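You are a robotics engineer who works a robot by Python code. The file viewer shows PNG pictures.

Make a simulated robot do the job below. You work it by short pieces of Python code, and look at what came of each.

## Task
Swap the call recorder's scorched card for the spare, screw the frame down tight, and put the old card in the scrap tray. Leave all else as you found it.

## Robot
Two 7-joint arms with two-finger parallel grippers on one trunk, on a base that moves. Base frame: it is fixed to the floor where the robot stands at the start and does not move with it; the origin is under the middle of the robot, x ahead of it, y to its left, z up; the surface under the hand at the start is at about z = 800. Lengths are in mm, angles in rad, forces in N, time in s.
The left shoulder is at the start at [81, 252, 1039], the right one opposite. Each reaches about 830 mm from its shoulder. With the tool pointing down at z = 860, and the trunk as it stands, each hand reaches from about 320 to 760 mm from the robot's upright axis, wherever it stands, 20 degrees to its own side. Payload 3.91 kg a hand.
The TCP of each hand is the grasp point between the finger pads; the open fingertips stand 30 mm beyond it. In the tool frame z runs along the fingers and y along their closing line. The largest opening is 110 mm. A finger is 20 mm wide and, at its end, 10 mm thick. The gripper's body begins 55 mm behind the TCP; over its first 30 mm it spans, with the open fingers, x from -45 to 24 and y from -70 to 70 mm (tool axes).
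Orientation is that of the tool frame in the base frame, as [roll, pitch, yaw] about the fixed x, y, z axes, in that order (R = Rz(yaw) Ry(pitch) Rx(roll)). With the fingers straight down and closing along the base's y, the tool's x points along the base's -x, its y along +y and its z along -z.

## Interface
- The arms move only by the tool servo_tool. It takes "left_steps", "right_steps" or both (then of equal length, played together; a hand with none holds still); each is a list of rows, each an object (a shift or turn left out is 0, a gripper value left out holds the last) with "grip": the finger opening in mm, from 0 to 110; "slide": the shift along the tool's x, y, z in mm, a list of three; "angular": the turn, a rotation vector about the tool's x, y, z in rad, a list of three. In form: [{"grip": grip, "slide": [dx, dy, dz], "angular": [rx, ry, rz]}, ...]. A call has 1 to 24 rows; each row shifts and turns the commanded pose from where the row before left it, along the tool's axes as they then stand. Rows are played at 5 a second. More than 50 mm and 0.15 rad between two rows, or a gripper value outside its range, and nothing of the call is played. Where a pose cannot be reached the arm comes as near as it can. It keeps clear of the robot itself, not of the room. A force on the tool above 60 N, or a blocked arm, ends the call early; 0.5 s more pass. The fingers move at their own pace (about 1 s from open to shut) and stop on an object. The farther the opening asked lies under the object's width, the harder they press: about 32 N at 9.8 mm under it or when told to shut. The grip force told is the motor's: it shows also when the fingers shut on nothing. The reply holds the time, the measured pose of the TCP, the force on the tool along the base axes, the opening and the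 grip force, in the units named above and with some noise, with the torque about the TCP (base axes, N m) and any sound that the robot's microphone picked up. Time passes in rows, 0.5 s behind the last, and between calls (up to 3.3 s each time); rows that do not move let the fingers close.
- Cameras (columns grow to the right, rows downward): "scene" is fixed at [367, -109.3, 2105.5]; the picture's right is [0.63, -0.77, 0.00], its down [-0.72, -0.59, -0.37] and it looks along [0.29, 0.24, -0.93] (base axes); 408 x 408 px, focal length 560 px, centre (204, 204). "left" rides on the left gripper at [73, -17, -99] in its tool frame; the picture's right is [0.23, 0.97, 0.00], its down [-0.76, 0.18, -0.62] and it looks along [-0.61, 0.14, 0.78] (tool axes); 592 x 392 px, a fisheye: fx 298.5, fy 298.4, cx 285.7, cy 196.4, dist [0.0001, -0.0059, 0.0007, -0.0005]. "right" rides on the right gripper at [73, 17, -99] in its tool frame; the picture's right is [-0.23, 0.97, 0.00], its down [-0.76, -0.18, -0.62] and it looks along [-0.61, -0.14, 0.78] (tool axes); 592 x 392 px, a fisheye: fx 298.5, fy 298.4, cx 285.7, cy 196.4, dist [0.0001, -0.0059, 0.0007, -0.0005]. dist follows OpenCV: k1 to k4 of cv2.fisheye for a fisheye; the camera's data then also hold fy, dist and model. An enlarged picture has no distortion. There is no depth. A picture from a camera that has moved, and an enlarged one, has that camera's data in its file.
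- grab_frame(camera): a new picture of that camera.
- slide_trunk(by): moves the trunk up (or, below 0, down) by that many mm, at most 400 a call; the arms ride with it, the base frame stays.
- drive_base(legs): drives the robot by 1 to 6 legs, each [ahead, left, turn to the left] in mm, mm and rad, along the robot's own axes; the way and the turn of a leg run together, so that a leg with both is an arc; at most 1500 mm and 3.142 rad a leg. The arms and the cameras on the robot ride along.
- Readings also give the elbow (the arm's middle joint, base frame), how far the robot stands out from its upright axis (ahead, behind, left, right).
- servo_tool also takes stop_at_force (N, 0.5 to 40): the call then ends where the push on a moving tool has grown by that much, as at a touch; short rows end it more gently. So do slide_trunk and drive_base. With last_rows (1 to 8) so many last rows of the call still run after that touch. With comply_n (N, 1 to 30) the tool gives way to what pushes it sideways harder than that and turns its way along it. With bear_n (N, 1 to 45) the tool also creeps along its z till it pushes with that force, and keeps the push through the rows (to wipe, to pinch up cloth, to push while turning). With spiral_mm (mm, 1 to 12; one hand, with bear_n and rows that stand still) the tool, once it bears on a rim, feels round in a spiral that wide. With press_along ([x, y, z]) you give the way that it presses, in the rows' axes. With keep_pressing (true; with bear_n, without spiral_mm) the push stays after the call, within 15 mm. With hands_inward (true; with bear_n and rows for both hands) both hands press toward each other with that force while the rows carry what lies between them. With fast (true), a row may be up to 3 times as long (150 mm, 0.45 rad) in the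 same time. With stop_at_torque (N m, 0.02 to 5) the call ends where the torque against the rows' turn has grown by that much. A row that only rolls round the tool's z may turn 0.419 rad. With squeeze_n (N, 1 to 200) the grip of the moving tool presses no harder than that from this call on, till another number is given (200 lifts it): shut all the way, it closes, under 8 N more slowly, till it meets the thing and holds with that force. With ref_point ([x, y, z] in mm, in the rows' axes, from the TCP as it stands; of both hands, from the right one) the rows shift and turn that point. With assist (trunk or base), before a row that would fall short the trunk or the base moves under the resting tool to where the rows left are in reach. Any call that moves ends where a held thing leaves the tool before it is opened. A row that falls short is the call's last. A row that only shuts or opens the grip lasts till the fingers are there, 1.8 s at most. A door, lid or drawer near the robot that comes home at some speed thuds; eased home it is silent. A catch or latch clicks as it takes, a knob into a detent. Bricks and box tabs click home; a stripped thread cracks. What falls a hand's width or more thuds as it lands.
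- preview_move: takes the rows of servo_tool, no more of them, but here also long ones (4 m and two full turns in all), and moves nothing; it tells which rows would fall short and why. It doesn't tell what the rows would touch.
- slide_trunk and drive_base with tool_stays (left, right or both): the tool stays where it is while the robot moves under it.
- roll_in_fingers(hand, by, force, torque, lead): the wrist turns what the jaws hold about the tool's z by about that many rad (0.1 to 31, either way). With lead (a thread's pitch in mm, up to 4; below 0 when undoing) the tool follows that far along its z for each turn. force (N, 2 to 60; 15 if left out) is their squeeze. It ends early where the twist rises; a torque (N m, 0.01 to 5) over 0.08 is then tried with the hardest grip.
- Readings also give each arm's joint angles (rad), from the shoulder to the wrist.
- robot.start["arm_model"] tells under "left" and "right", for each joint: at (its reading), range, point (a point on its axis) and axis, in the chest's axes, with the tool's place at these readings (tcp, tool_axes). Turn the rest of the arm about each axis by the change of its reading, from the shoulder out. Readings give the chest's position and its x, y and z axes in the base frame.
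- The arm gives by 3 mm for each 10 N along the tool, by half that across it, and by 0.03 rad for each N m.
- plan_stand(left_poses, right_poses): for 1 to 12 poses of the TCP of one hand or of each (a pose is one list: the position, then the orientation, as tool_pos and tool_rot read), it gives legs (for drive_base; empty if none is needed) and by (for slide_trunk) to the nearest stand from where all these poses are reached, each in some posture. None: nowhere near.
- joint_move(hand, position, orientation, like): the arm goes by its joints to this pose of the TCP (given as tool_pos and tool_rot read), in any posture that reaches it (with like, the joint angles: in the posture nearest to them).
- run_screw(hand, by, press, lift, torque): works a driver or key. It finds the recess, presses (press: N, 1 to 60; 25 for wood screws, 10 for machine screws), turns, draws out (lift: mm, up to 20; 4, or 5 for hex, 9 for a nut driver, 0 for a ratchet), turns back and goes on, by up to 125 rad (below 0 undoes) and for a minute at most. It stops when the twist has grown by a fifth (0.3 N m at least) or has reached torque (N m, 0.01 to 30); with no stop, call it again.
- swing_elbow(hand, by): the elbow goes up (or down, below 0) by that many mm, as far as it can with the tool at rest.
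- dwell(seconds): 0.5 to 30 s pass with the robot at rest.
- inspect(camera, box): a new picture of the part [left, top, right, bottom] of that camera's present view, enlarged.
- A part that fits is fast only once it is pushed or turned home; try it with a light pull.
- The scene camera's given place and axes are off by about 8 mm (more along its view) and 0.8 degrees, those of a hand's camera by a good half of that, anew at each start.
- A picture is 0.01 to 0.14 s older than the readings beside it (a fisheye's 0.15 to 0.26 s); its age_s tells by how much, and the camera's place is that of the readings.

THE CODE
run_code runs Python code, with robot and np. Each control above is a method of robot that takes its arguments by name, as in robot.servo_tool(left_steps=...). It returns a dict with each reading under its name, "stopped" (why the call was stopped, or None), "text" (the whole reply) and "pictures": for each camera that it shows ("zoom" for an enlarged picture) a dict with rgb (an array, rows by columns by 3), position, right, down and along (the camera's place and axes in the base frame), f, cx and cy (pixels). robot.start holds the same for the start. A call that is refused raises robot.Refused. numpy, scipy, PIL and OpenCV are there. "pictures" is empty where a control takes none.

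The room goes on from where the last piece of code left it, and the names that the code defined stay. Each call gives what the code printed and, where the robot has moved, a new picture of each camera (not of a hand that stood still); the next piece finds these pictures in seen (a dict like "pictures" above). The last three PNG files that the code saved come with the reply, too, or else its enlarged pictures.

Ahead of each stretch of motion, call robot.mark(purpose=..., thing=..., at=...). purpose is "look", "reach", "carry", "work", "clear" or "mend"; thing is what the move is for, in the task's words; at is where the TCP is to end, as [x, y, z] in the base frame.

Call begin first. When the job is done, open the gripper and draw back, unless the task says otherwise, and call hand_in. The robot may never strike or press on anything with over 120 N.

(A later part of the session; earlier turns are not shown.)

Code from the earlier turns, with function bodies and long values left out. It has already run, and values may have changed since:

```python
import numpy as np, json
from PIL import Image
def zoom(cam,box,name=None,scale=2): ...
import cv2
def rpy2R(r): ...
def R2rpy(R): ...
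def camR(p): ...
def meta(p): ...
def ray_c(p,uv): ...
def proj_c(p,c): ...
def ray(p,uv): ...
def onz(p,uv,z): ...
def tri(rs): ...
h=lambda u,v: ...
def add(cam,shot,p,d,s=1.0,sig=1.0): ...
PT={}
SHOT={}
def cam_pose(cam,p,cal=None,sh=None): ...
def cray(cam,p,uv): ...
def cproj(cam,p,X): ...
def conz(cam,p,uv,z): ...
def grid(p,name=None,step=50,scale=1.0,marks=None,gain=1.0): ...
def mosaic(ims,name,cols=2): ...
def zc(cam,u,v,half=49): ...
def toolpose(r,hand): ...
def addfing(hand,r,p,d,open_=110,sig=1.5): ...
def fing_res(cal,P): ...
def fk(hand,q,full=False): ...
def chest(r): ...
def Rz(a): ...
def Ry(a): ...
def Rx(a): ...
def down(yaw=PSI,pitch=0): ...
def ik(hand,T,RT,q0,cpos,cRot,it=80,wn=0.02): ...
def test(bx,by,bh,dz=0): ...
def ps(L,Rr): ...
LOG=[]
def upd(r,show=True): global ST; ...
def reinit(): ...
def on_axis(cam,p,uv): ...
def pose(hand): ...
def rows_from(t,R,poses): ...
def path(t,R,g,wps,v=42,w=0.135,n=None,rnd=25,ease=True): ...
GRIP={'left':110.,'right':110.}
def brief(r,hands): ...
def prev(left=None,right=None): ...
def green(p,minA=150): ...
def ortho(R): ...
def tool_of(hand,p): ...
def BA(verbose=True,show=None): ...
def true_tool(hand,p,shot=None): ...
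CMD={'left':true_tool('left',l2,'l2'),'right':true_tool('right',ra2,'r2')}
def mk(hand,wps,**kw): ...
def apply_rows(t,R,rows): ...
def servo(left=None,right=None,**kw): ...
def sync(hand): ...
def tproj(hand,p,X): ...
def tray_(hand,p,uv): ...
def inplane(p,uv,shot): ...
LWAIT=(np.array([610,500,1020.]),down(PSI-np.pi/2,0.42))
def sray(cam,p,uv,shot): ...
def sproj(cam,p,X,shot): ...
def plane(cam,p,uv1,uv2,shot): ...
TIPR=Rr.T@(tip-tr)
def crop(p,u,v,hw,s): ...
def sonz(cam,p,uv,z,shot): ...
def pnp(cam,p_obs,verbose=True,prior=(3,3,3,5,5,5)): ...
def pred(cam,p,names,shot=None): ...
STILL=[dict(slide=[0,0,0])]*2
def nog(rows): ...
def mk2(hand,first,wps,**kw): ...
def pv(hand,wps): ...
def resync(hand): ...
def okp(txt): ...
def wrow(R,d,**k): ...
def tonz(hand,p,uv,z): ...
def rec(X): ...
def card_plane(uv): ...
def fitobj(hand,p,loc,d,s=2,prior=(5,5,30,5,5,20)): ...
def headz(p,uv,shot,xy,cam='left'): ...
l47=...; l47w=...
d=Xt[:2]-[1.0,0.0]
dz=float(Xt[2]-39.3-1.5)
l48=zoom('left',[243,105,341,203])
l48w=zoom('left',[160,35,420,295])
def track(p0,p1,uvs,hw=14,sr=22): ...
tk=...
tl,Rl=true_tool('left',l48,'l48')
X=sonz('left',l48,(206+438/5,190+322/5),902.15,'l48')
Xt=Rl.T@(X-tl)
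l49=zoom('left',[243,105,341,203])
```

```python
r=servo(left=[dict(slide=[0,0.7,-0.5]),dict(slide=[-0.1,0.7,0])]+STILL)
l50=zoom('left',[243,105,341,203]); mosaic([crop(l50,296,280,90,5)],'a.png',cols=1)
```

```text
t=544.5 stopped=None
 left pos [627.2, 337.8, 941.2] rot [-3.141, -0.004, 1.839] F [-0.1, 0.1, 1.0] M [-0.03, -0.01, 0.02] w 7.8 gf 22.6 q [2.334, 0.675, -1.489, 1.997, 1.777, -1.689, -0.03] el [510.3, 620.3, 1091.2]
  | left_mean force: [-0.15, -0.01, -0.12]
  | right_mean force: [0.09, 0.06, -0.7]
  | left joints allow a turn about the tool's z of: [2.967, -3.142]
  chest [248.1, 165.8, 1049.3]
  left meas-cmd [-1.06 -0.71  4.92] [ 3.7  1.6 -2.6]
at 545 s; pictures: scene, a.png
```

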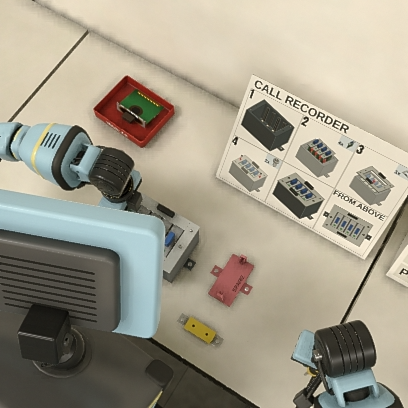

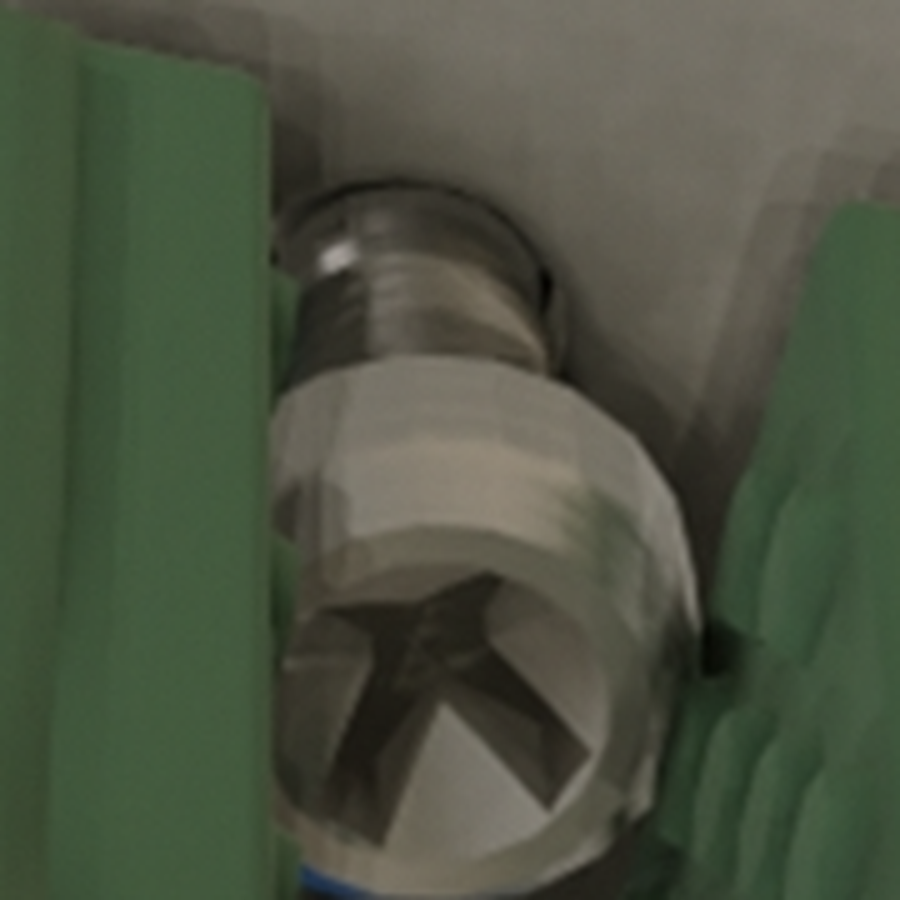

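```python
r=servo(left=[dict(slide=[-0.2,-0.05,0.3])]+[dict(slide=[0,0,0.8])]*8+STILL,stop_at_force=3)
l51=zoom('left',[243,105,341,203]); mosaic([crop(l51,296,280,90,5)],'a.png',cols=1)
```

```text
t=545.8 stopped=stopped in row 4 (left hand): the force on the tool changed by as much as was asked; the commanded pose now lies on the row's line, as far along as the tool got
 left pos [627.2, 337.6, 940.9] rot [-3.141, -0.004, 1.839] F [0.0, -0.7, 0.4] M [0.01, -0.01, -0.03] w 7.8 gf 22.8 q [2.332, 0.674, -1.489, 1.997, 1.775, -1.689, -0.028] el [510.3, 620.3, 1091.2]
  | left joints allow a turn about the tool's z of: [2.967, -3.142]
  | stopped in row 4 (left hand): the force on the tool changed by as much as was asked; the commanded pose now lies on the row's line, as far along as the tool got
  chest [248.1, 165.8, 1049.3]
  left meas-cmd [-1.06 -0.7  11.32] [ 3.7  1.6 -2.6]
at 546 s; pictures: scene, a.png
```

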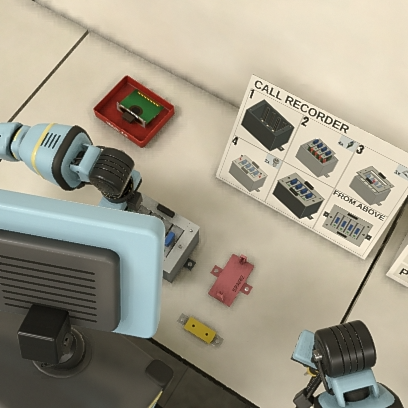

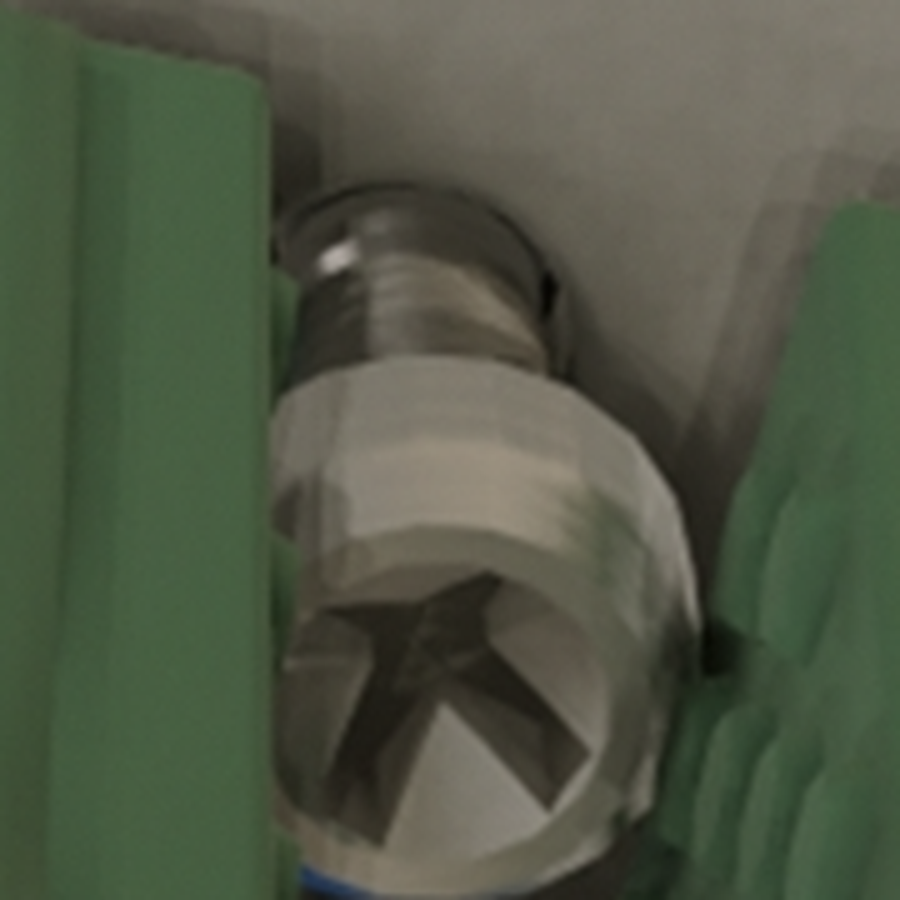

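```python
r=servo(left=[dict(slide=[-0.35,0,0.0]),dict(slide=[-0.35,0,0.1]),dict(slide=[0,0,0.2])]+[dict(slide=[0,0,0.6])]*8+STILL,stop_at_force=3)
l52=zoom('left',[243,105,341,203]); mosaic([crop(l52,296,280,90,5)],'a.png',cols=1)
```

```text
t=547.8 stopped=stopped in row 7 (left hand): the force on the tool changed by as much as was asked; the commanded pose now lies on the row's line, as far along as the tool got
 left pos [627.2, 337.5, 940.9] rot [-3.141, -0.004, 1.839] F [-0.8, 0.0, 0.3] M [0.04, 0.0, 0.0] w 7.8 gf 22.1 q [2.332, 0.674, -1.489, 1.997, 1.775, -1.691, -0.028] el [512.5, 621.2, 1088.9]
  | left joints allow a turn about the tool's z of: [2.967, -3.142]
  | stopped in row 7 (left hand): the force on the tool changed by as much as was asked; the commanded pose now lies on the row's line, as far along as the tool got
  chest [248.1, 165.7, 1049.3]
  left meas-cmd [-1.25 -0.13 16.42] [ 3.7  1.6 -2.6]
at 548 s; pictures: scene, a.png
```

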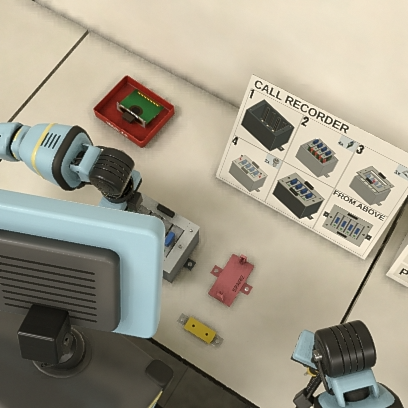

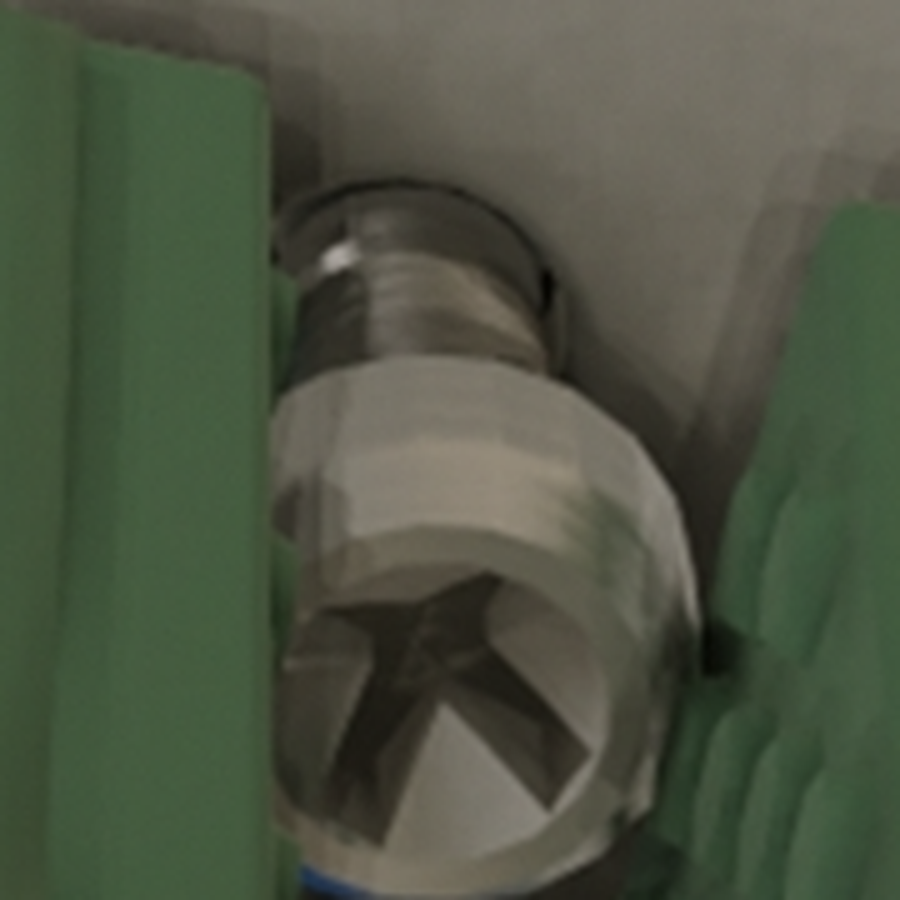

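```python
r=servo(left=[dict(slide=[0,0,0])]*2,bear_n=4,spiral_mm=1.5)
l53=zoom('left',[243,105,341,203]); mosaic([crop(l53,296,300,100,4.5)],'a.png',cols=1)
```

```text
t=558.1 stopped=stopped in row 2 (left hand): it sank and bears again, or is held from two sides; the commanded pose is now the measured one
 left pos [626.7, 338.7, 937.3] rot [3.138, -0.007, 1.846] F [0.4, 0.3, 0.6] M [0.06, -0.08, 0.02] w 7.8 gf 22.4 q [2.306, 0.675, -1.468, 2.004, 1.756, -1.707, -0.017] el [509.1, 619.7, 1084.4]
  | left_mean force: [-0.35, 0.66, 3.8]
  | right_mean force: [-0.05, -0.03, -0.81]
  | left joints allow a turn about the tool's z of: [2.967, -3.142]
  | the left tool went since the first touch: [-0.6, 0.9, -3.1]
  | stopped in row 2 (left hand): it sank and bears again, or is held from two sides; the commanded pose is now the measured one
  chest [248.1, 165.7, 1049.3]
  left meas-cmd [-1.75  1.07 12.82] [ 7.7 -1.6  4.4]
at 558 s; pictures: scene, left, a.png
```

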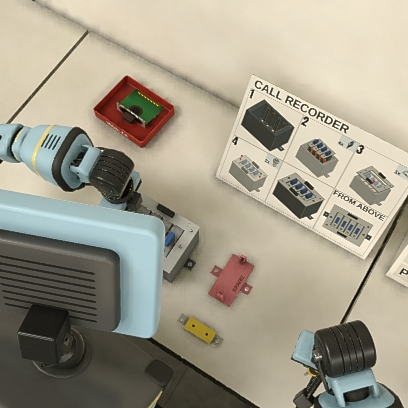

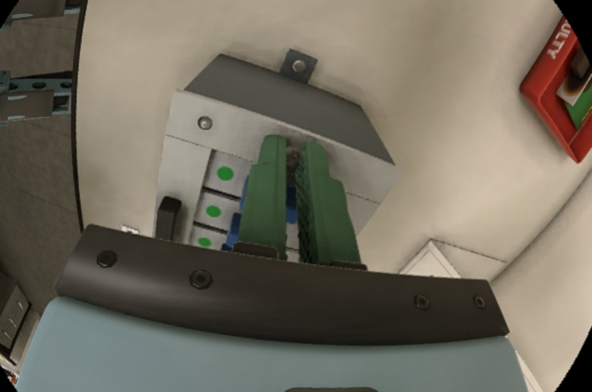

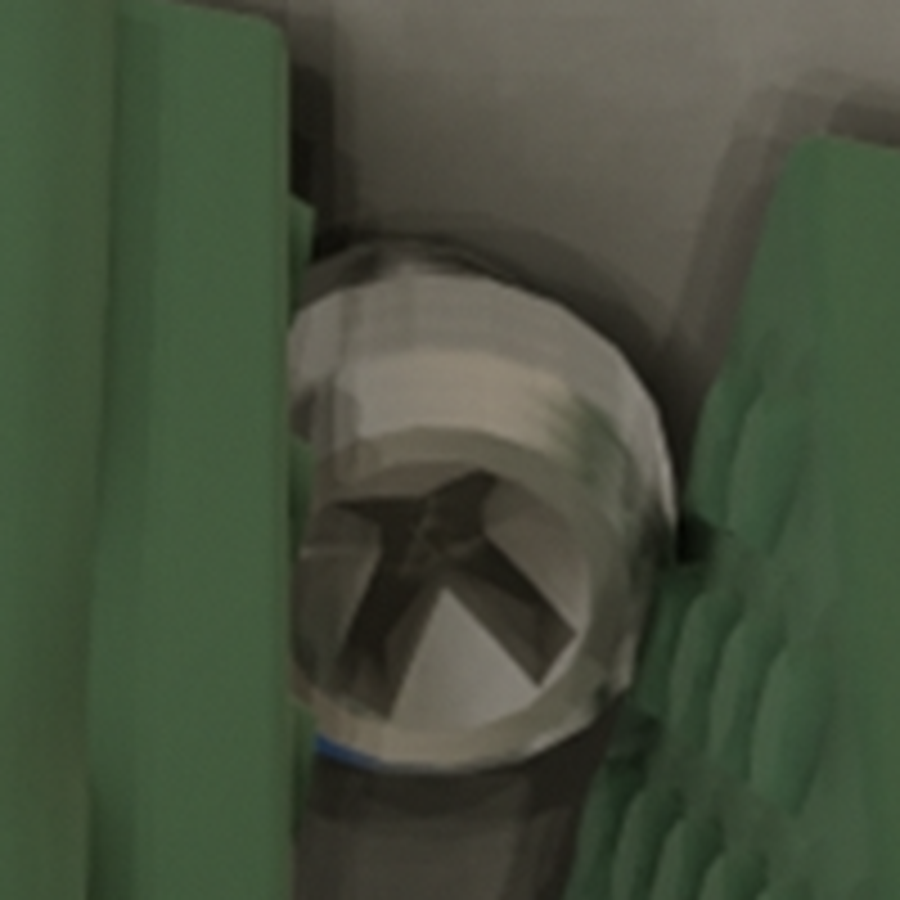

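```python
r=servo(left=[dict(slide=[0,0,0.8])])
r=upd(robot.roll_in_fingers(hand='left',by=31,force=15,lead=0.8),False); brief(r,['left'])
l54=zoom('left',[243,105,341,203]); grid(l54,'a.png',scale=1.5,marks={'ax%d'%z:tproj('left',l54,[0,0,z]) for z in (26,28)})
l54w=zoom('left',[150,0,430,270],'b.png',2)
```

```text
t=558.5 stopped=None
 left pos [626.6, 338.7, 937.3] rot [3.138, -0.007, 1.846] F [0.7, 1.1, 1.6] M [0.03, 0.02, -0.03] w 7.8 gf 22.8 q [2.306, 0.675, -1.466, 2.004, 1.756, -1.705, -0.017] el [509.1, 619.7, 1084.4]
  | left joints allow a turn about the tool's z of: [2.967, -3.142]
  chest [248.1, 165.8, 1049.4]
  left meas-cmd [-1.85  1.07 13.62] [ 7.7 -1.6  4.4]
t=621.1 stopped=None
 left pos [626.7, 338.2, 934.5] rot [-3.125, 0.004, -0.785] F [0.4, 0.0, -0.4] M [-0.02, 0.0, -0.01] w 15.3 gf 0.1 q [1.965, 0.588, -1.065, 2.007, 1.578, -2.011, -2.613] el [524.1, 599.5, 997.2]
  | left_mean force: [0.0, 0.14, 0.01]
  | right_mean force: [0.01, 0.06, -0.73]
  | fingers rolled: 21.468
  | strokes: 8
  chest [248.2, 165.7, 1049.0]
at 621 s; pictures: scene, left, a.png, b.png
```

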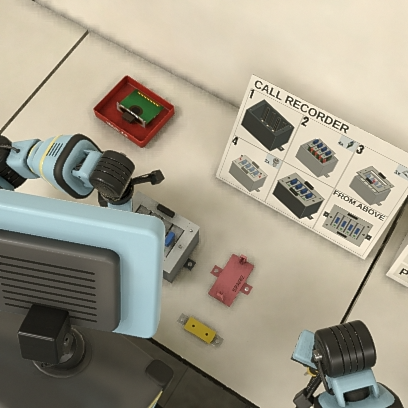

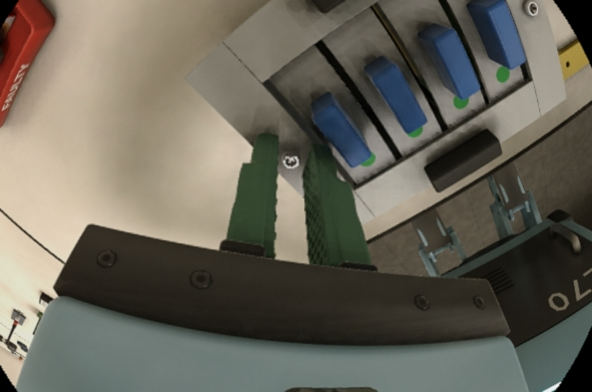

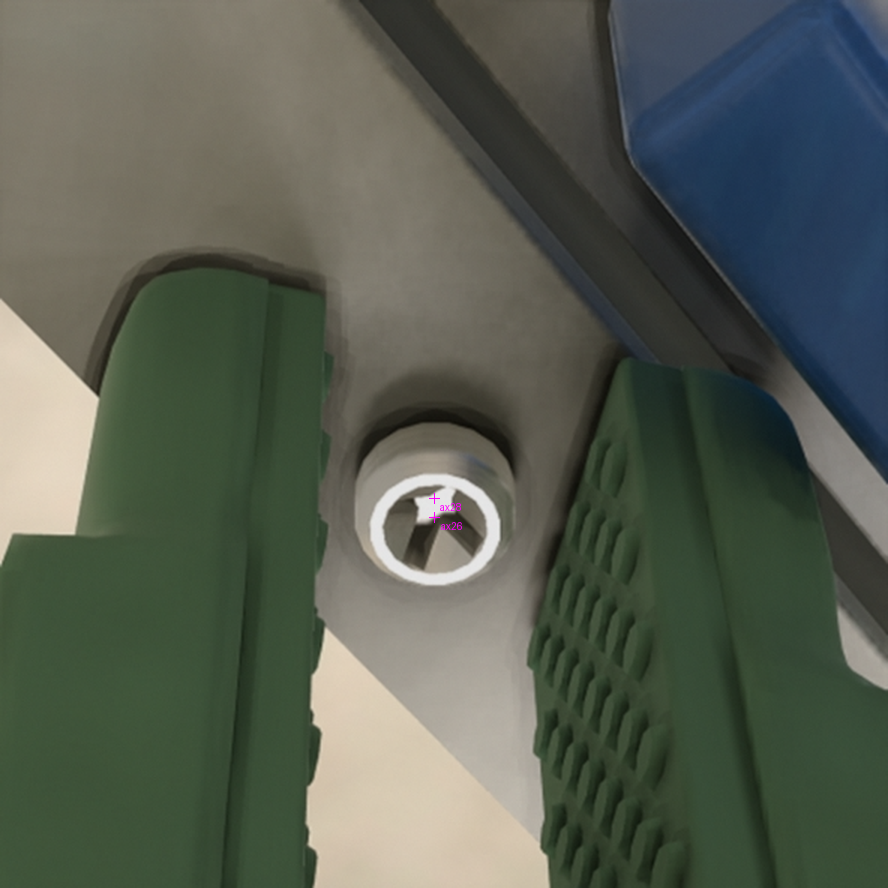

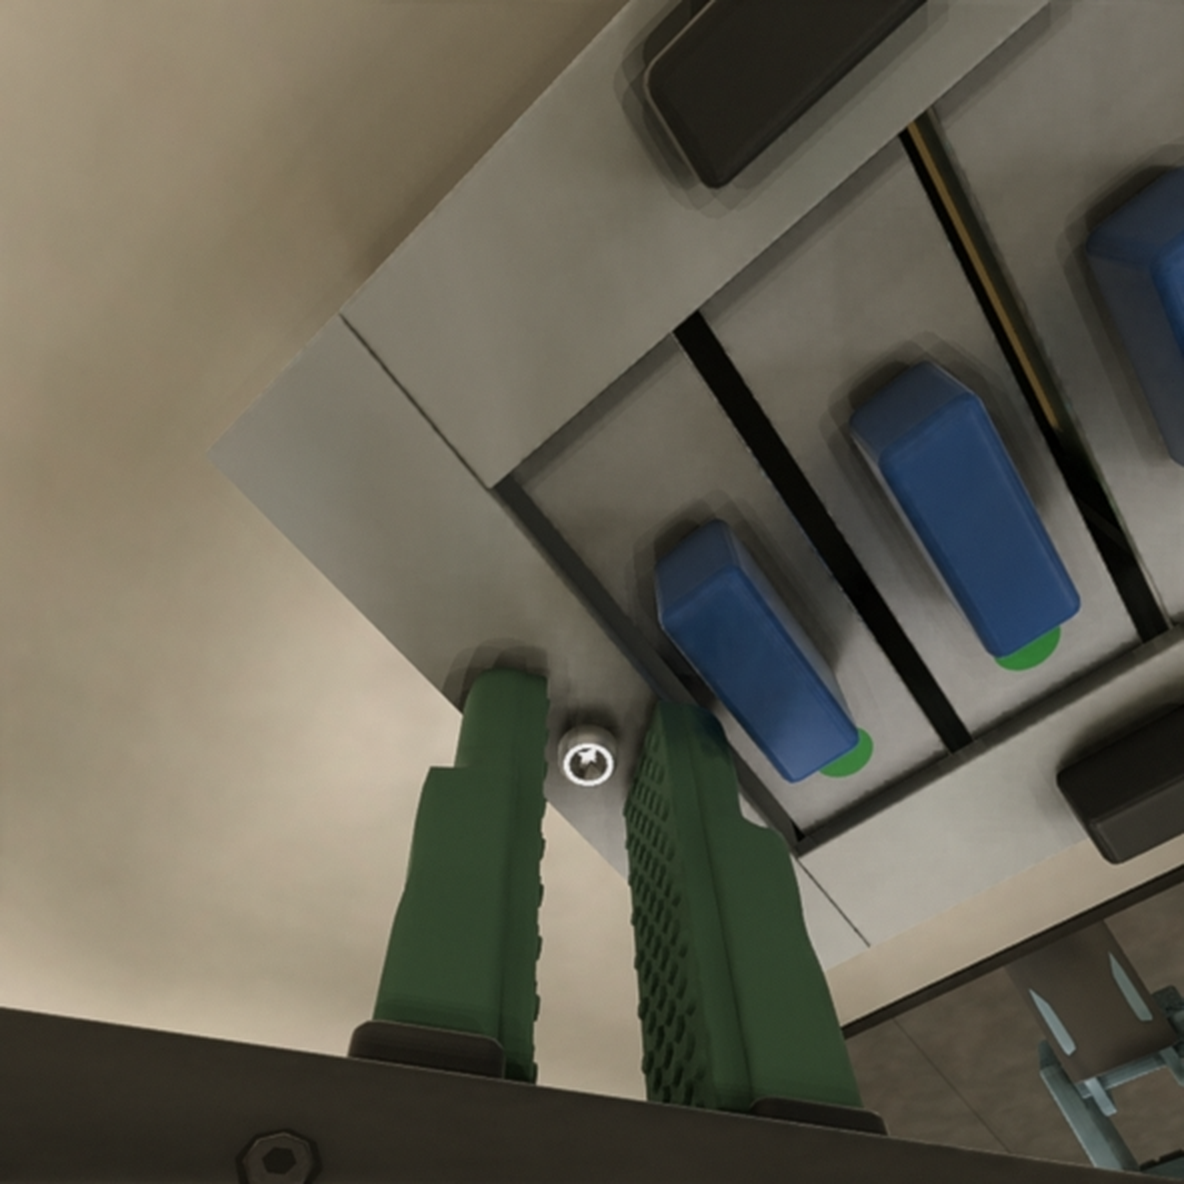

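```python
robot.mark(purpose='work',thing='left frame screw',at=[626.7,338.2,934.7])
resync('left'); GRIP['left']=15.3
r=servo(left=[dict(slide=[0,0,-1.5])])
r=upd(robot.roll_in_fingers(hand='left',by=18,force=15,lead=0.8))
```

```text
t=621.7 stopped=None
 left pos [626.1, 339.1, 935.9] rot [-3.124, 0.006, -0.785] F [0.3, 0.2, -0.6] M [0.03, -0.02, 0.05] w 15.3 gf 0.1 q [1.993, 0.597, -1.094, 2.007, 1.595, -1.988, -2.613] el [522.6, 601.4, 1003.3]
  | left joints allow a turn about the tool's z of: [0.349, -5.585]
  chest [248.9, 165.3, 1049.5]
  left meas-cmd [-0.79  0.58  0.27] [1.9 0.5 0. ]
time_s: 670.3
left_tool_pos: [626.3, 339.1, 935.4]
left_tool_rot: [-3.138, -0.013, 1.299]
left_wrist_force: [0.0, 0.7, 0.6]
left_mean force: [-0.03, -0.07, 0.37]
left_torque: [0.02, -0.02, 0.0]
left_grip_width: 15.5
left_finger_force: 0.2
left_joint angles: [1.948, 0.581, -1.042, 2.005, 1.576, -2.03, -0.531]
left_elbow: [524.3, 596.5, 991.6]
right_tool_pos: [590.4, -182.3, 1086.0]
right_tool_rot: [3.142, 0.002, -2.889]
right_wrist_force: [0.0, 0.7, -1.2]
right_mean force: [0.03, -0.16, -1.12]
right_torque: [0.01, -0.01, 0.02]
right_grip_width: 29.1
right_finger_force: 32.1
right_joint angles: [2.918, 1.232, -1.681, 1.983, -1.068, 2.012, -2.477]
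right_elbow: [405.3, -379.2, 1132.2]
trunk travel left (down, up): [-299.0, 215.0]
robot x, y, heading: [186.6, 158.2, 0.067]
stands out: [513.0, 316.0, 488.0, 625.0]
chest position: [249.0, 165.4, 1049.5]
chest axes: [[0.8305, 0.055, -0.5543], [-0.0661, 0.9978, 0.0], [0.5531, 0.0366, 0.8323]]
fingers rolled: 10.105
strokes: 6
stopped: it turns too hard, or the strokes slip, at about 0.09 N m
at 670 s; pictures: scene, left
```

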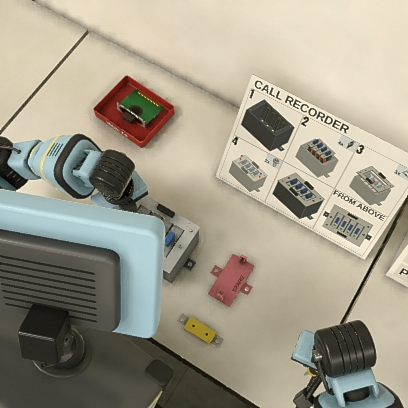

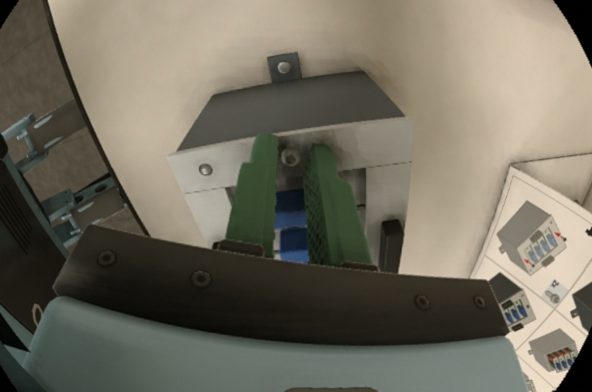

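```python
resync('left'); resync('right'); GRIP['left']=15.5
print(CMD, TIPR, PT['sL'],PT['sR'], LWAIT)
def rtcp(tip,R): return np.array(tip)-R@TIPR
for yaw in (-0.94,-0.6,-0.3):
    R=down(yaw)
    a=rtcp(PT['sR']+[0,0,30],R); b=rtcp(PT['sR']+[0,0,6],R); c=rtcp(PT['sL']+[0,0,30],R); d=rtcp(PT['sL']+[0,0,-2],R)
    t,R0=CMD['right']
    rows=rows_from(t,R0,[(a,R,None),(b,R,None),(a,R,None),(c,R,None),(d,R,None)])
    print(yaw, robot.preview_move(right_steps=rows)['text'])
```

```text
{'left': (array([626.38, 339.33, 935.07]), array([[ 0.27,  0.96, -0.  ],
       [ 0.96, -0.27,  0.01],
       [ 0.01, -0.  , -1.  ]])), 'right': (array([ 590.17, -182.1 , 1084.91]), array([[-0.97, -0.25,  0.  ],
       [-0.25,  0.97, -0.  ],
       [-0.  , -0.  , -1.  ]]))} [  0.59   0.88 173.76] [626.09 339.41 906.28] [644.18 192.78 906.27] (array([ 610.,  500., 1020.]), array([[-0.11,  0.99,  0.05],
       [ 0.91,  0.12, -0.4 ],
       [-0.41,  0.  , -0.91]]))
-0.94 right hand would fall short: row 4, 5 (row 4: the arm would meet the other arm; short by 62.0 mm and 0.0 rad; no clear posture reaches the last pose from here; it does with the base 71.0 mm ahead and 71.0 to the left; with assist the robot looks for a place from which the rows are in reach)
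-0.6 right hand would fall short: row 4, 5 (row 4: the arm would meet the other arm; short by 71.0 mm and 0.0 rad; no clear posture reaches the last pose from here; it does with the base 71.0 mm ahead and 71.0 to the left; with assist the robot looks for a place from which the rows are in reach)
-0.3 right hand would fall short: row 4, 5 (row 4: the arm would meet the other arm; short by 74.0 mm and 0.0 rad; no clear posture reaches the last pose from here; it does with the base 0.0 mm ahead and 100.0 to the left and the trunk moved by 150.0; with assist the robot looks for a place from which the rows are in reach)
at 670 s; pictures: scene
```

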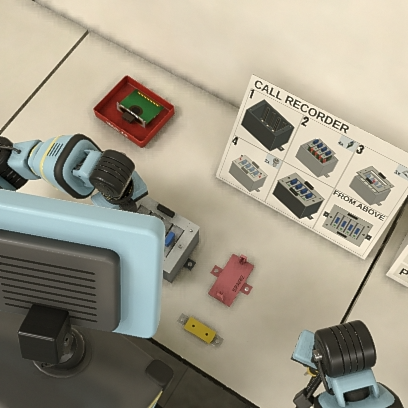

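```python
RS=down(-0.94)
tl,Rl=CMD['left']; tr,Rr=CMD['right']
N=14
L=mk2('left',[(tl+[0,0,6],None,None),(tl+[0,0,20],None,None)],[(tl+[0,15,55],None,25),(LWAIT[0],LWAIT[1],64)],n=8)
L=L+[dict(slide=[0,0,0])]*(N-len(L))
goalR=rtcp(PT['sR']+[0,0,7],RS)
Rr_=mk('right',[((600,-120,1118),down(0.05),None),(rtcp(PT['sR']+[0,-12,36],RS),RS,None),(goalR,RS,None)],n=N,rnd=14)
for x in Rr_: x.pop('grip',None)
t,R=CMD['right']
for row in Rr_:
    t,R=apply_rows(t,R,[row]); print((t+R@TIPR).round(1), np.linalg.norm(row['slide']).round(1), np.linalg.norm(row['angular']).round(3))
txt=robot.preview_move(left_steps=L,right_steps=Rr_)['text']; print(txt)
```

```text
[ 592.1 -164.9  919.9] 18.9 0.054
[ 596.5 -137.3  934.6] 31.5 0.09
[ 600.9 -108.7  944. ] 30.4 0.094
[605.5 -78.  944. ] 30.9 0.101
[610.1 -47.4 943.8] 30.9 0.101
[614.6 -16.7 943.6] 30.9 0.101
[619.2  13.9 943.4] 30.9 0.101
[623.8  44.5 943.2] 30.9 0.101
[628.4  75.2 943. ] 30.9 0.101
[633.  105.8 942.8] 30.9 0.101
[637.5 136.4 942.6] 30.9 0.101
[642.1 167.  942.4] 30.9 0.101
[644.2 187.4 926.3] 26.0 0.046
[644.2 192.8 913.3] 14.2 0.0
every row is in reach
at 670 s; pictures: scene
```

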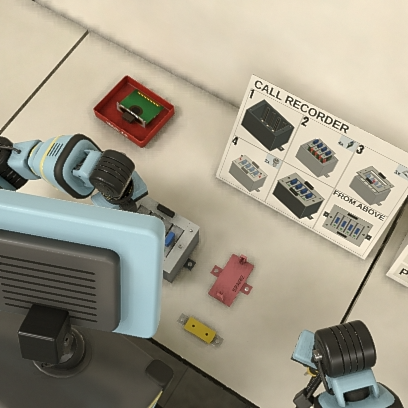

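```python
robot.mark(purpose='reach',thing='right frame screw, with the screwdriver',at=[float(x) for x in goalR])
r=servo(left=L+STILL,right=Rr_+STILL)
GRIP['left']=64
zr=zoom('right',[235,25,333,123],'zr.png',1)
zl=zoom('left',[215,110,345,240],'zl.png',1)
print(zr['rgb'].shape, zl['rgb'].shape)
```

```text
t=673.6 stopped=None
 left pos [610.0, 498.8, 1019.7] rot [3.14, 0.424, 1.688] F [0.1, 0.3, -0.4] M [0.04, -0.02, 0.0] w 64.3 gf 0.0 q [2.21, 1.216, -1.143, 1.92, 2.056, -1.689, -0.686] el [370.1, 727.7, 1062.3]
 right pos [642.3, 193.9, 1087.4] rot [-3.14, 0.007, 2.202] F [0.5, 0.2, -0.3] M [0.01, 0.02, 0.0] w 29.1 gf 32.0 q [2.761, 0.183, -1.628, 1.47, -0.986, 1.688, -0.836] el [559.4, -99.0, 1225.5]
  | left_mean force: [0.03, -0.33, 0.03]
  | right_mean force: [0.05, 0.68, -1.08]
  | left joints allow a turn about the tool's z of: [2.269, -3.665]
  | right joints allow a turn about the tool's z of: [3.84, -2.269]
  chest [248.8, 165.9, 1049.1]
  left meas-cmd [ 0.  -1.2 -0.3] [-3.8 -1.9 -5.6]
  right meas-cmd [-1.52  2.11  0.37] [-6.6 -2.8  0.4]
(592, 592, 3) (592, 592, 3)
at 674 s; pictures: scene, right, left, zr.png, zl.png
```

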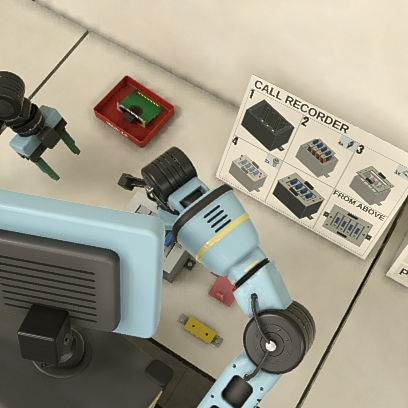

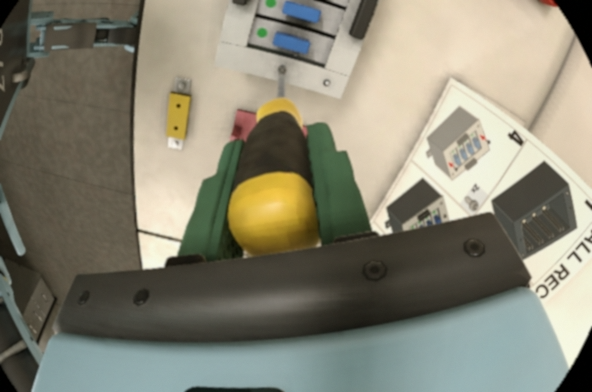

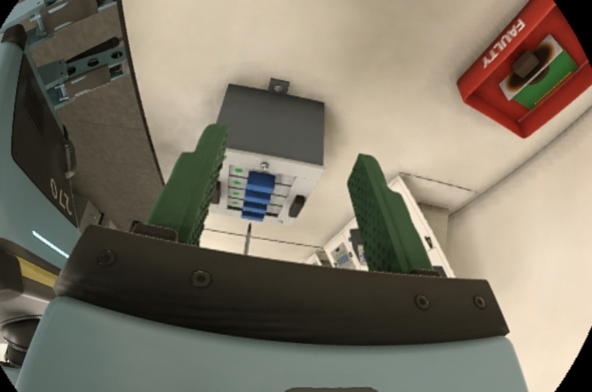

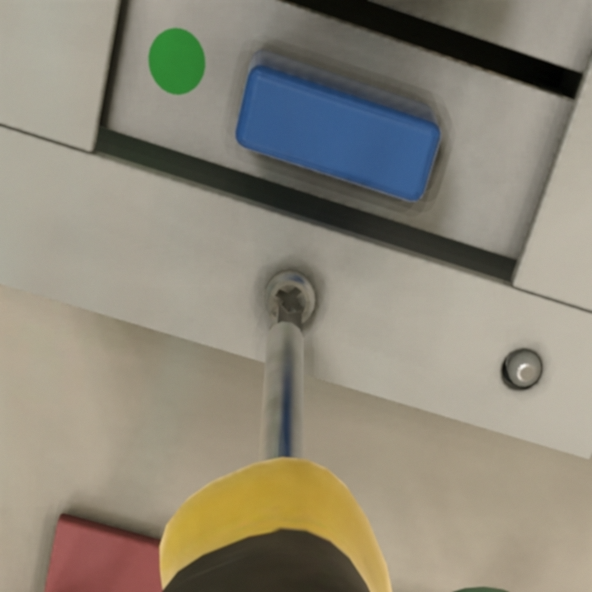

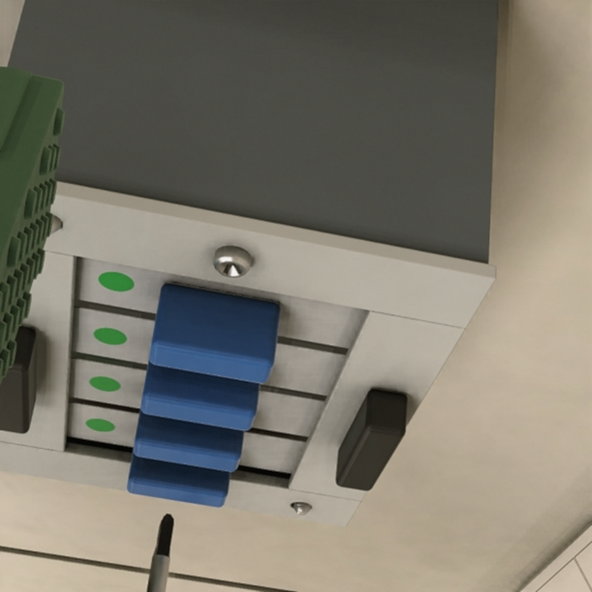

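```python
def zray(p,uv):
    d=np.array(p['along'])+np.array(p['right'])*(uv[0]-p['cx'])/p['f']+np.array(p['down'])*(uv[1]-p['cy'])/p['f']
    return np.array(p['position']),d/np.linalg.norm(d)
def zproj(p,X):
    d=np.array(X)-np.array(p['position']); z=d@np.array(p['along'])
    return np.array([p['cx']+p['f']*(d@np.array(p['right']))/z,p['cy']+p['f']*(d@np.array(p['down']))/z])
t,R=tool_of('right',zr); print('tip by readings',t+R@TIPR)
print('tip px',tproj('right',zr,t+R@TIPR),'head px',tproj('right',zr,PT['sR']))
im=Image.fromarray(zr['rgb']).crop((240,250,340,350)).resize((800,800),Image.BICUBIC); im.save('c.png')
```

```text
tip by readings [644.06 194.47 912.58]
tip px [  434.2  -2943.16] head px [  429.75 -2973.84]
at 674 s; pictures: c.png
```

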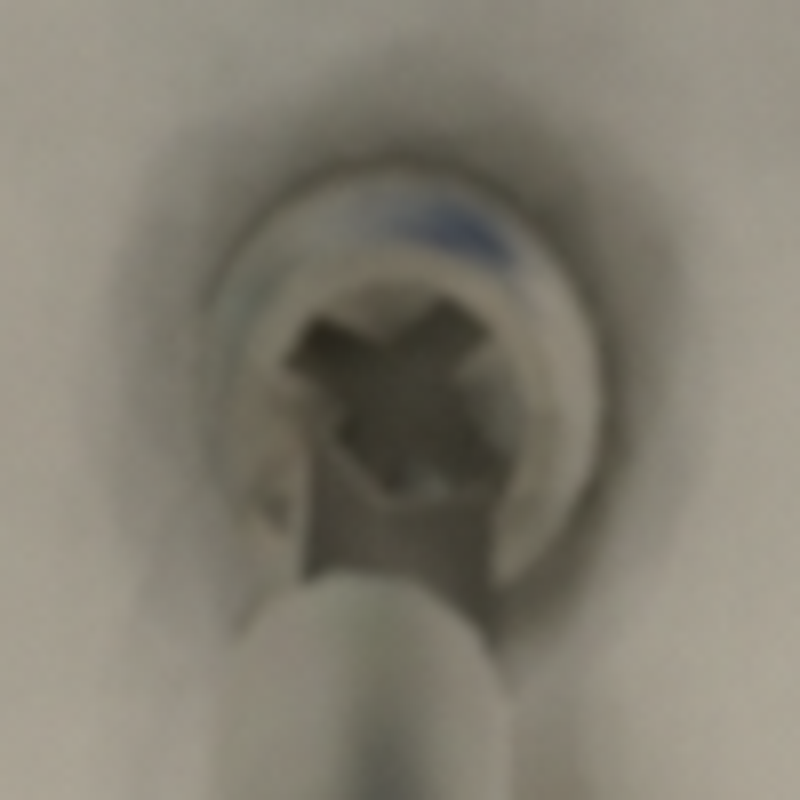

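```python
print('tip px',tproj('right',zr,TIPR),'head px',cproj('right',zr,PT['sR']))
hz=R.T@(PT['sR']-t); print('head in tool by readings',hz)
h=tonz('right',zr,(289.7,299.5),hz[2]); print('head in tool by picture',h,'offset from tip',h-TIPR, 'world',R@(h-TIPR))
```

```text
tip px [289.82 308.77] head px [286.93 308.28]
head in tool by readings [ -0.82  -0.02 180.08]
head in tool by picture [  0.49   0.8  180.08] offset from tip [-0.1  -0.08  6.32] world [ 0.   -0.15 -6.32]
at 674 s; pictures: none, as the robot has not moved
```

```python
std=set(ST.keys())
for i,l in enumerate(LOG):
    t_=l.get('text','')
    if 'turned' in t_ or 'twist' in t_ or 'amiss' in t_:
        print(i,[x for x in t_.split('\n') if not x.startswith(('left_','right_tool','right_joint','right_elbow','trunk','robot x','stands','chest'))])
```

```text
7 ['time_s: 73.6', 'right_wrist_force: [0.5, -0.5, -0.9]', 'right_torque: [-0.01, -0.02, 0.01]', 'right_grip_width: 29.1', 'right_finger_force: 32.5', 'turned: -4.835']
10 ['time_s: 129.7', 'right_wrist_force: [0.4, 0.7, -1.5]', 'right_torque: [0.12, -0.01, 0.0]', 'right_grip_width: 29.1', 'right_finger_force: 32.4', 'turned: -4.677']
at 674 s; pictures: none, as the robot has not moved
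```

```python
robot.mark(purpose='work',thing='right frame screw',at=[float(x) for x in rtcp(PT['sR']+[0,0,-2],RS)])
r=upd(robot.run_screw(hand='right',by=6.3,press=12,lift=4))
```

```text
time_s: 692.3
left_tool_pos: [609.9, 499.0, 1019.8]
left_tool_rot: [3.14, 0.424, 1.688]
left_wrist_force: [-0.2, 0.2, 0.3]
left_torque: [0.0, -0.01, -0.03]
left_grip_width: 64.3
left_finger_force: 0.0
left_joint angles: [2.21, 1.216, -1.143, 1.92, 2.056, -1.689, -0.686]
left_elbow: [370.1, 727.7, 1062.3]
right_tool_pos: [641.6, 191.2, 1077.2]
right_tool_rot: [-3.126, -0.003, -0.715]
right_wrist_force: [0.0, 0.1, 0.0]
right_torque: [0.03, 0.01, 0.02]
right_grip_width: 28.9
right_finger_force: 31.7
right_joint angles: [2.979, 0.155, -1.936, 1.518, -0.756, 1.457, 1.943]
right_elbow: [517.8, -93.2, 1275.3]
trunk travel left (down, up): [-300.0, 214.0]
robot x, y, heading: [186.6, 158.3, 0.067]
stands out: [519.0, 316.0, 628.0, 345.0]
chest position: [248.8, 166.0, 1049.0]
chest axes: [[0.8309, 0.055, -0.5536], [-0.066, 0.9978, 0.0], [0.5524, 0.0366, 0.8328]]
turned: 1.693
stopped: the grip bears no more twist
at 692 s; pictures: scene, right
```

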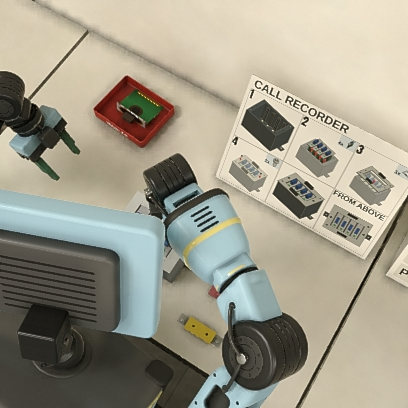

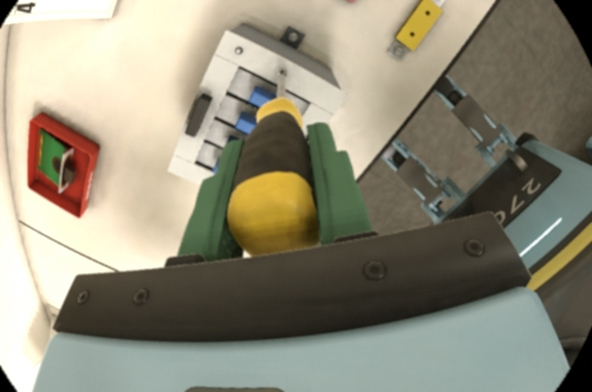

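```python
zr2=zoom('right',[235,25,333,123],'zr.png',1)
resync('right'); t,R=CMD['right']; print('tip',t+R@TIPR, 'z axis',R[:,2])
print('tip px',tproj('right',zr2,TIPR),'head px',cproj('right',zr2,PT['sR']))
```

```text
tip [644.36 191.44 903.29] z axis [ 0.01  0.01 -1.  ]
tip px [289.82 308.77] head px [287.78 325.77]
at 692 s; pictures: zr.png
```

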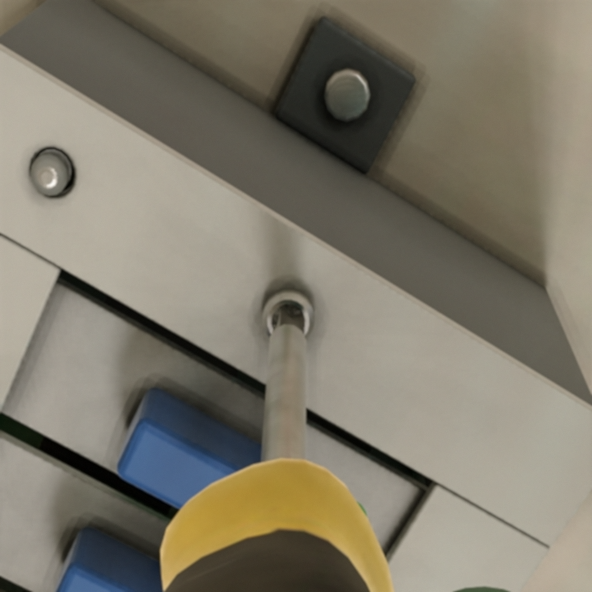

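```python
robot.mark(purpose='work',thing='right frame screw',at=[float(x) for x in CMD['right'][0]])
rows=[dict(angular=[0,0,0.05]) for _ in range(8)]
r=servo(right=rows,bear_n=12,stop_at_torque=0.3,ref_point=[float(x) for x in TIPR])
```

```text
t=693.2 stopped=stopped in row 3 (right hand): the torque grew by the amount asked; the commanded pose is now the measured one
 right pos [641.6, 191.6, 1077.1] rot [-3.125, -0.004, -0.733] F [0.1, 1.0, -0.9] M [0.02, -0.05, 0.01] w 28.9 gf 32.5 q [2.976, 0.155, -1.929, 1.518, -0.763, 1.463, 1.967] el [517.9, -91.8, 1272.8]
  | right joints allow a turn about the tool's z of: [0.873, -5.236]
  | stopped in row 3 (right hand): the torque grew by the amount asked; the commanded pose is now the measured one
  chest [249.1, 165.9, 1049.0]
  right meas-cmd [-0.73  0.7   0.06] [ -4.5  -5.2 380.7]
at 693 s; pictures: scene
```

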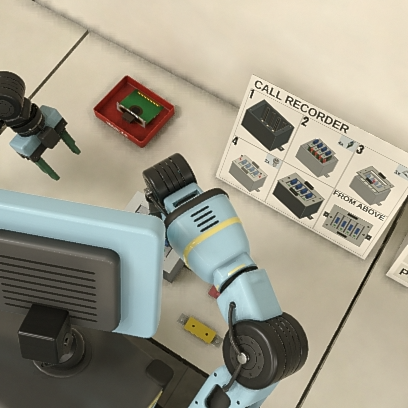

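```python
resync('right'); t,R=CMD['right']
tip0=t+R@TIPR; print(tip0)
yaw0=R2rpy(R)[2]-np.pi; print(yaw0)
def tip_path(yaw1,n=22):
    tips=[tip0+[0,0,5],tip0+[0,0,14]]
    P=path(tips[-1],R,0,[(PT['sR']+[0,6,34],None,None),(PT['sL']+[0,-6,34],None,None),(PT['sL']+[0,0,7],None,None)],n=n-2,rnd=10)
    tips+=[p for p,_,_ in P]
    poses=[]
    for i,p in enumerate(tips):
        if i<1: Q=R
        else:
            s=min(1,(i)/(n-1)); Q=down(yaw0+(yaw1-yaw0)*s)
        poses.append((p-Q@TIPR,Q,None))
    return poses
for y1 in (-0.94,-1.2):
    poses=tip_path(y1)
    rows=rows_from(t,R,poses)
    print(max(np.linalg.norm(x['angular']) for x in rows),max(np.linalg.norm(x['slide']) for x in rows))
    print(y1,robot.preview_move(right_steps=rows)['text'])
for p,Q,_ in poses: print((p+Q@TIPR).round(1))
# the turn that run_screw will make there
Q=down(-0.94); g=rtcp(PT['sL']+[0,0,-3],Q)
rows=rows_from(t,R,tip_path(-0.94))[:22]+[dict(slide=[0,0,10]),dict(angular=[0,0,3.0])]
print(robot.preview_move(right_steps=rows)['text'])
```

```text
[644.5  192.45 903.  ]
-3.873462826637464
0.14055348807536075 9.833232179773807
-0.94 right hand would fall short: row 17, 18, 19, 20 (row 17: the arm would meet the robot's body; short by 10.0 mm and 0.14 rad; the last pose is in reach with the trunk moved by 150.0 mm; with assist the robot looks for a place from which the rows are in reach)
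0.12825955768612568 9.829087136183233
-1.2 right hand would fall short: row 17, 18, 19, 20 (row 17: the arm would meet the robot's body; short by 10.0 mm and 0.122 rad; the last pose is in reach with the trunk moved by 150.0 mm; with assist the robot looks for a place from which the rows are in reach)
[644.5 192.4 908. ]
[644.5 192.4 917. ]
[644.4 194.  922.7]
[644.3 196.7 932. ]
[643.7 201.8 938.2]
[642.7 210.  940.3]
[641.4 219.8 940.3]
[640.  229.5 940.3]
[638.7 239.3 940.3]
[637.4 249.1 940.3]
[636.1 258.8 940.3]
[634.8 268.6 940.3]
[633.5 278.3 940.3]
[632.2 288.1 940.3]
[630.9 297.9 940.3]
[629.6 307.6 940.3]
[628.2 317.4 940.3]
[627.  326.7 939.7]
[626.3 333.2 935.5]
[626.1 336.3 927.2]
[626.1 338.5 917.6]
[626.1 339.4 913.3]
right hand would fall short: row 17, 18, 19, 20, 21, 22, 23, 24 (row 17: the arm would meet the robot's body; short by 10.0 mm and 0.14 rad; the last pose is in reach with the trunk moved by 150.0 mm; with assist the robot looks for a place from which the rows are in reach)
at 693 s; pictures: scene
```

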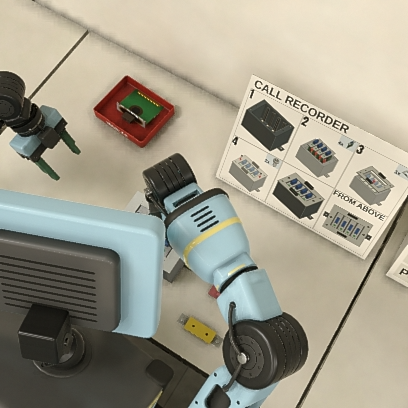

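```python
robot.mark(purpose='reach',thing='left frame screw, with the screwdriver',at=[float(x) for x in rtcp(PT['sL']+[0,0,7],RS)])
t,R=CMD['right']
tips=[tip0+[0,0,6],tip0+[0,0,17],tip0+[0,3,28],tip0+[-1,9,35],tip0+[-2,17,37]]
yaws=[None,yaw0,yaw0+0.3,yaw0+0.65,yaw0+0.95]
poses=[(p-(R if y is None else down(y))@TIPR,R if y is None else down(y),None) for p,y in zip(tips,yaws)]
rows=rows_from(t,R,poses)
for x in rows[2:]: x['angular']=[0.0,0.0,x['angular'][2]]
try:
    r=servo(right=rows)
    r=upd(robot.drive_base(legs=[[0,45,0]]),False); brief(r,['left','right'])
    print(r['robot x, y, heading'])
except robot.Refused as e:
    print('refused',e)
```

```text
refused row 3 steps farther than a row can; nothing moved
at 693 s; pictures: scene
```

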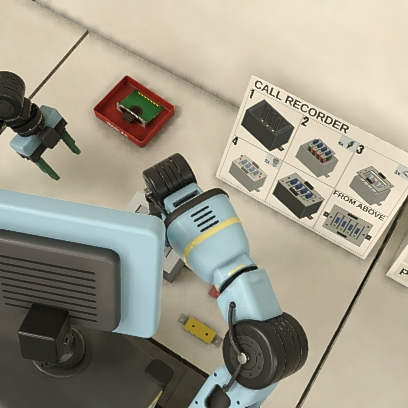

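```python
t,R=CMD['right']
tips=[tip0+[0,0,6],tip0+[0,0,15],tip0+[0,2,24],tip0+[-1,6,31],tip0+[-1,11,35],tip0+[-2,17,37],tip0+[-3,22,37]]
yaws=[None]+[yaw0+0.14*i for i in range(1,7)]
poses=[(p-(R if y is None else down(y))@TIPR,R if y is None else down(y),None) for p,y in zip(tips,yaws)]
rows=rows_from(t,R,poses)
r=servo(right=rows)
r=upd(robot.drive_base(legs=[[0,45,0]]),False); brief(r,['left','right'])
print(r['robot x, y, heading'])
resync('right'); resync('left')
t,R=CMD['right']; print('tip',t+R@TIPR)
```

```text
t=695.1 stopped=None
 right pos [640.9, 215.6, 1112.5] rot [-3.141, 0.001, 0.1] F [-0.2, -0.2, -0.8] M [0.01, 0.02, -0.01] w 28.9 gf 32.5 q [2.761, 0.105, -1.562, 1.347, -0.995, 1.761, 1.269] el [556.9, -72.9, 1228.1]
  | right joints allow a turn about the tool's z of: [1.745, -4.363]
  chest [248.9, 166.0, 1049.2]
  right meas-cmd [ 0.08  0.35 -1.26] [ 0.5  1.1 -8.1]
t=696.5 stopped=None
 left pos [606.6, 544.8, 1021.0] rot [3.14, 0.424, 1.688] F [-0.6, -0.4, -1.0] M [-0.03, -0.04, -0.02] w 64.3 gf 0.1 q [2.21, 1.216, -1.143, 1.92, 2.056, -1.689, -0.688] el [364.6, 773.3, 1057.9]
 right pos [638.9, 261.4, 1113.4] rot [3.139, 0.0, 0.101] F [0.1, 0.1, 0.2] M [-0.01, 0.03, -0.01] w 28.9 gf 32.2 q [2.761, 0.101, -1.562, 1.344, -0.995, 1.763, 1.267] el [553.0, -28.2, 1228.4]
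  chest [246.3, 210.0, 1049.6]
[180.7, 206.4, 0.064]
tip [640.01 260.16 939.22]
at 696 s; pictures: scene, right, left
```

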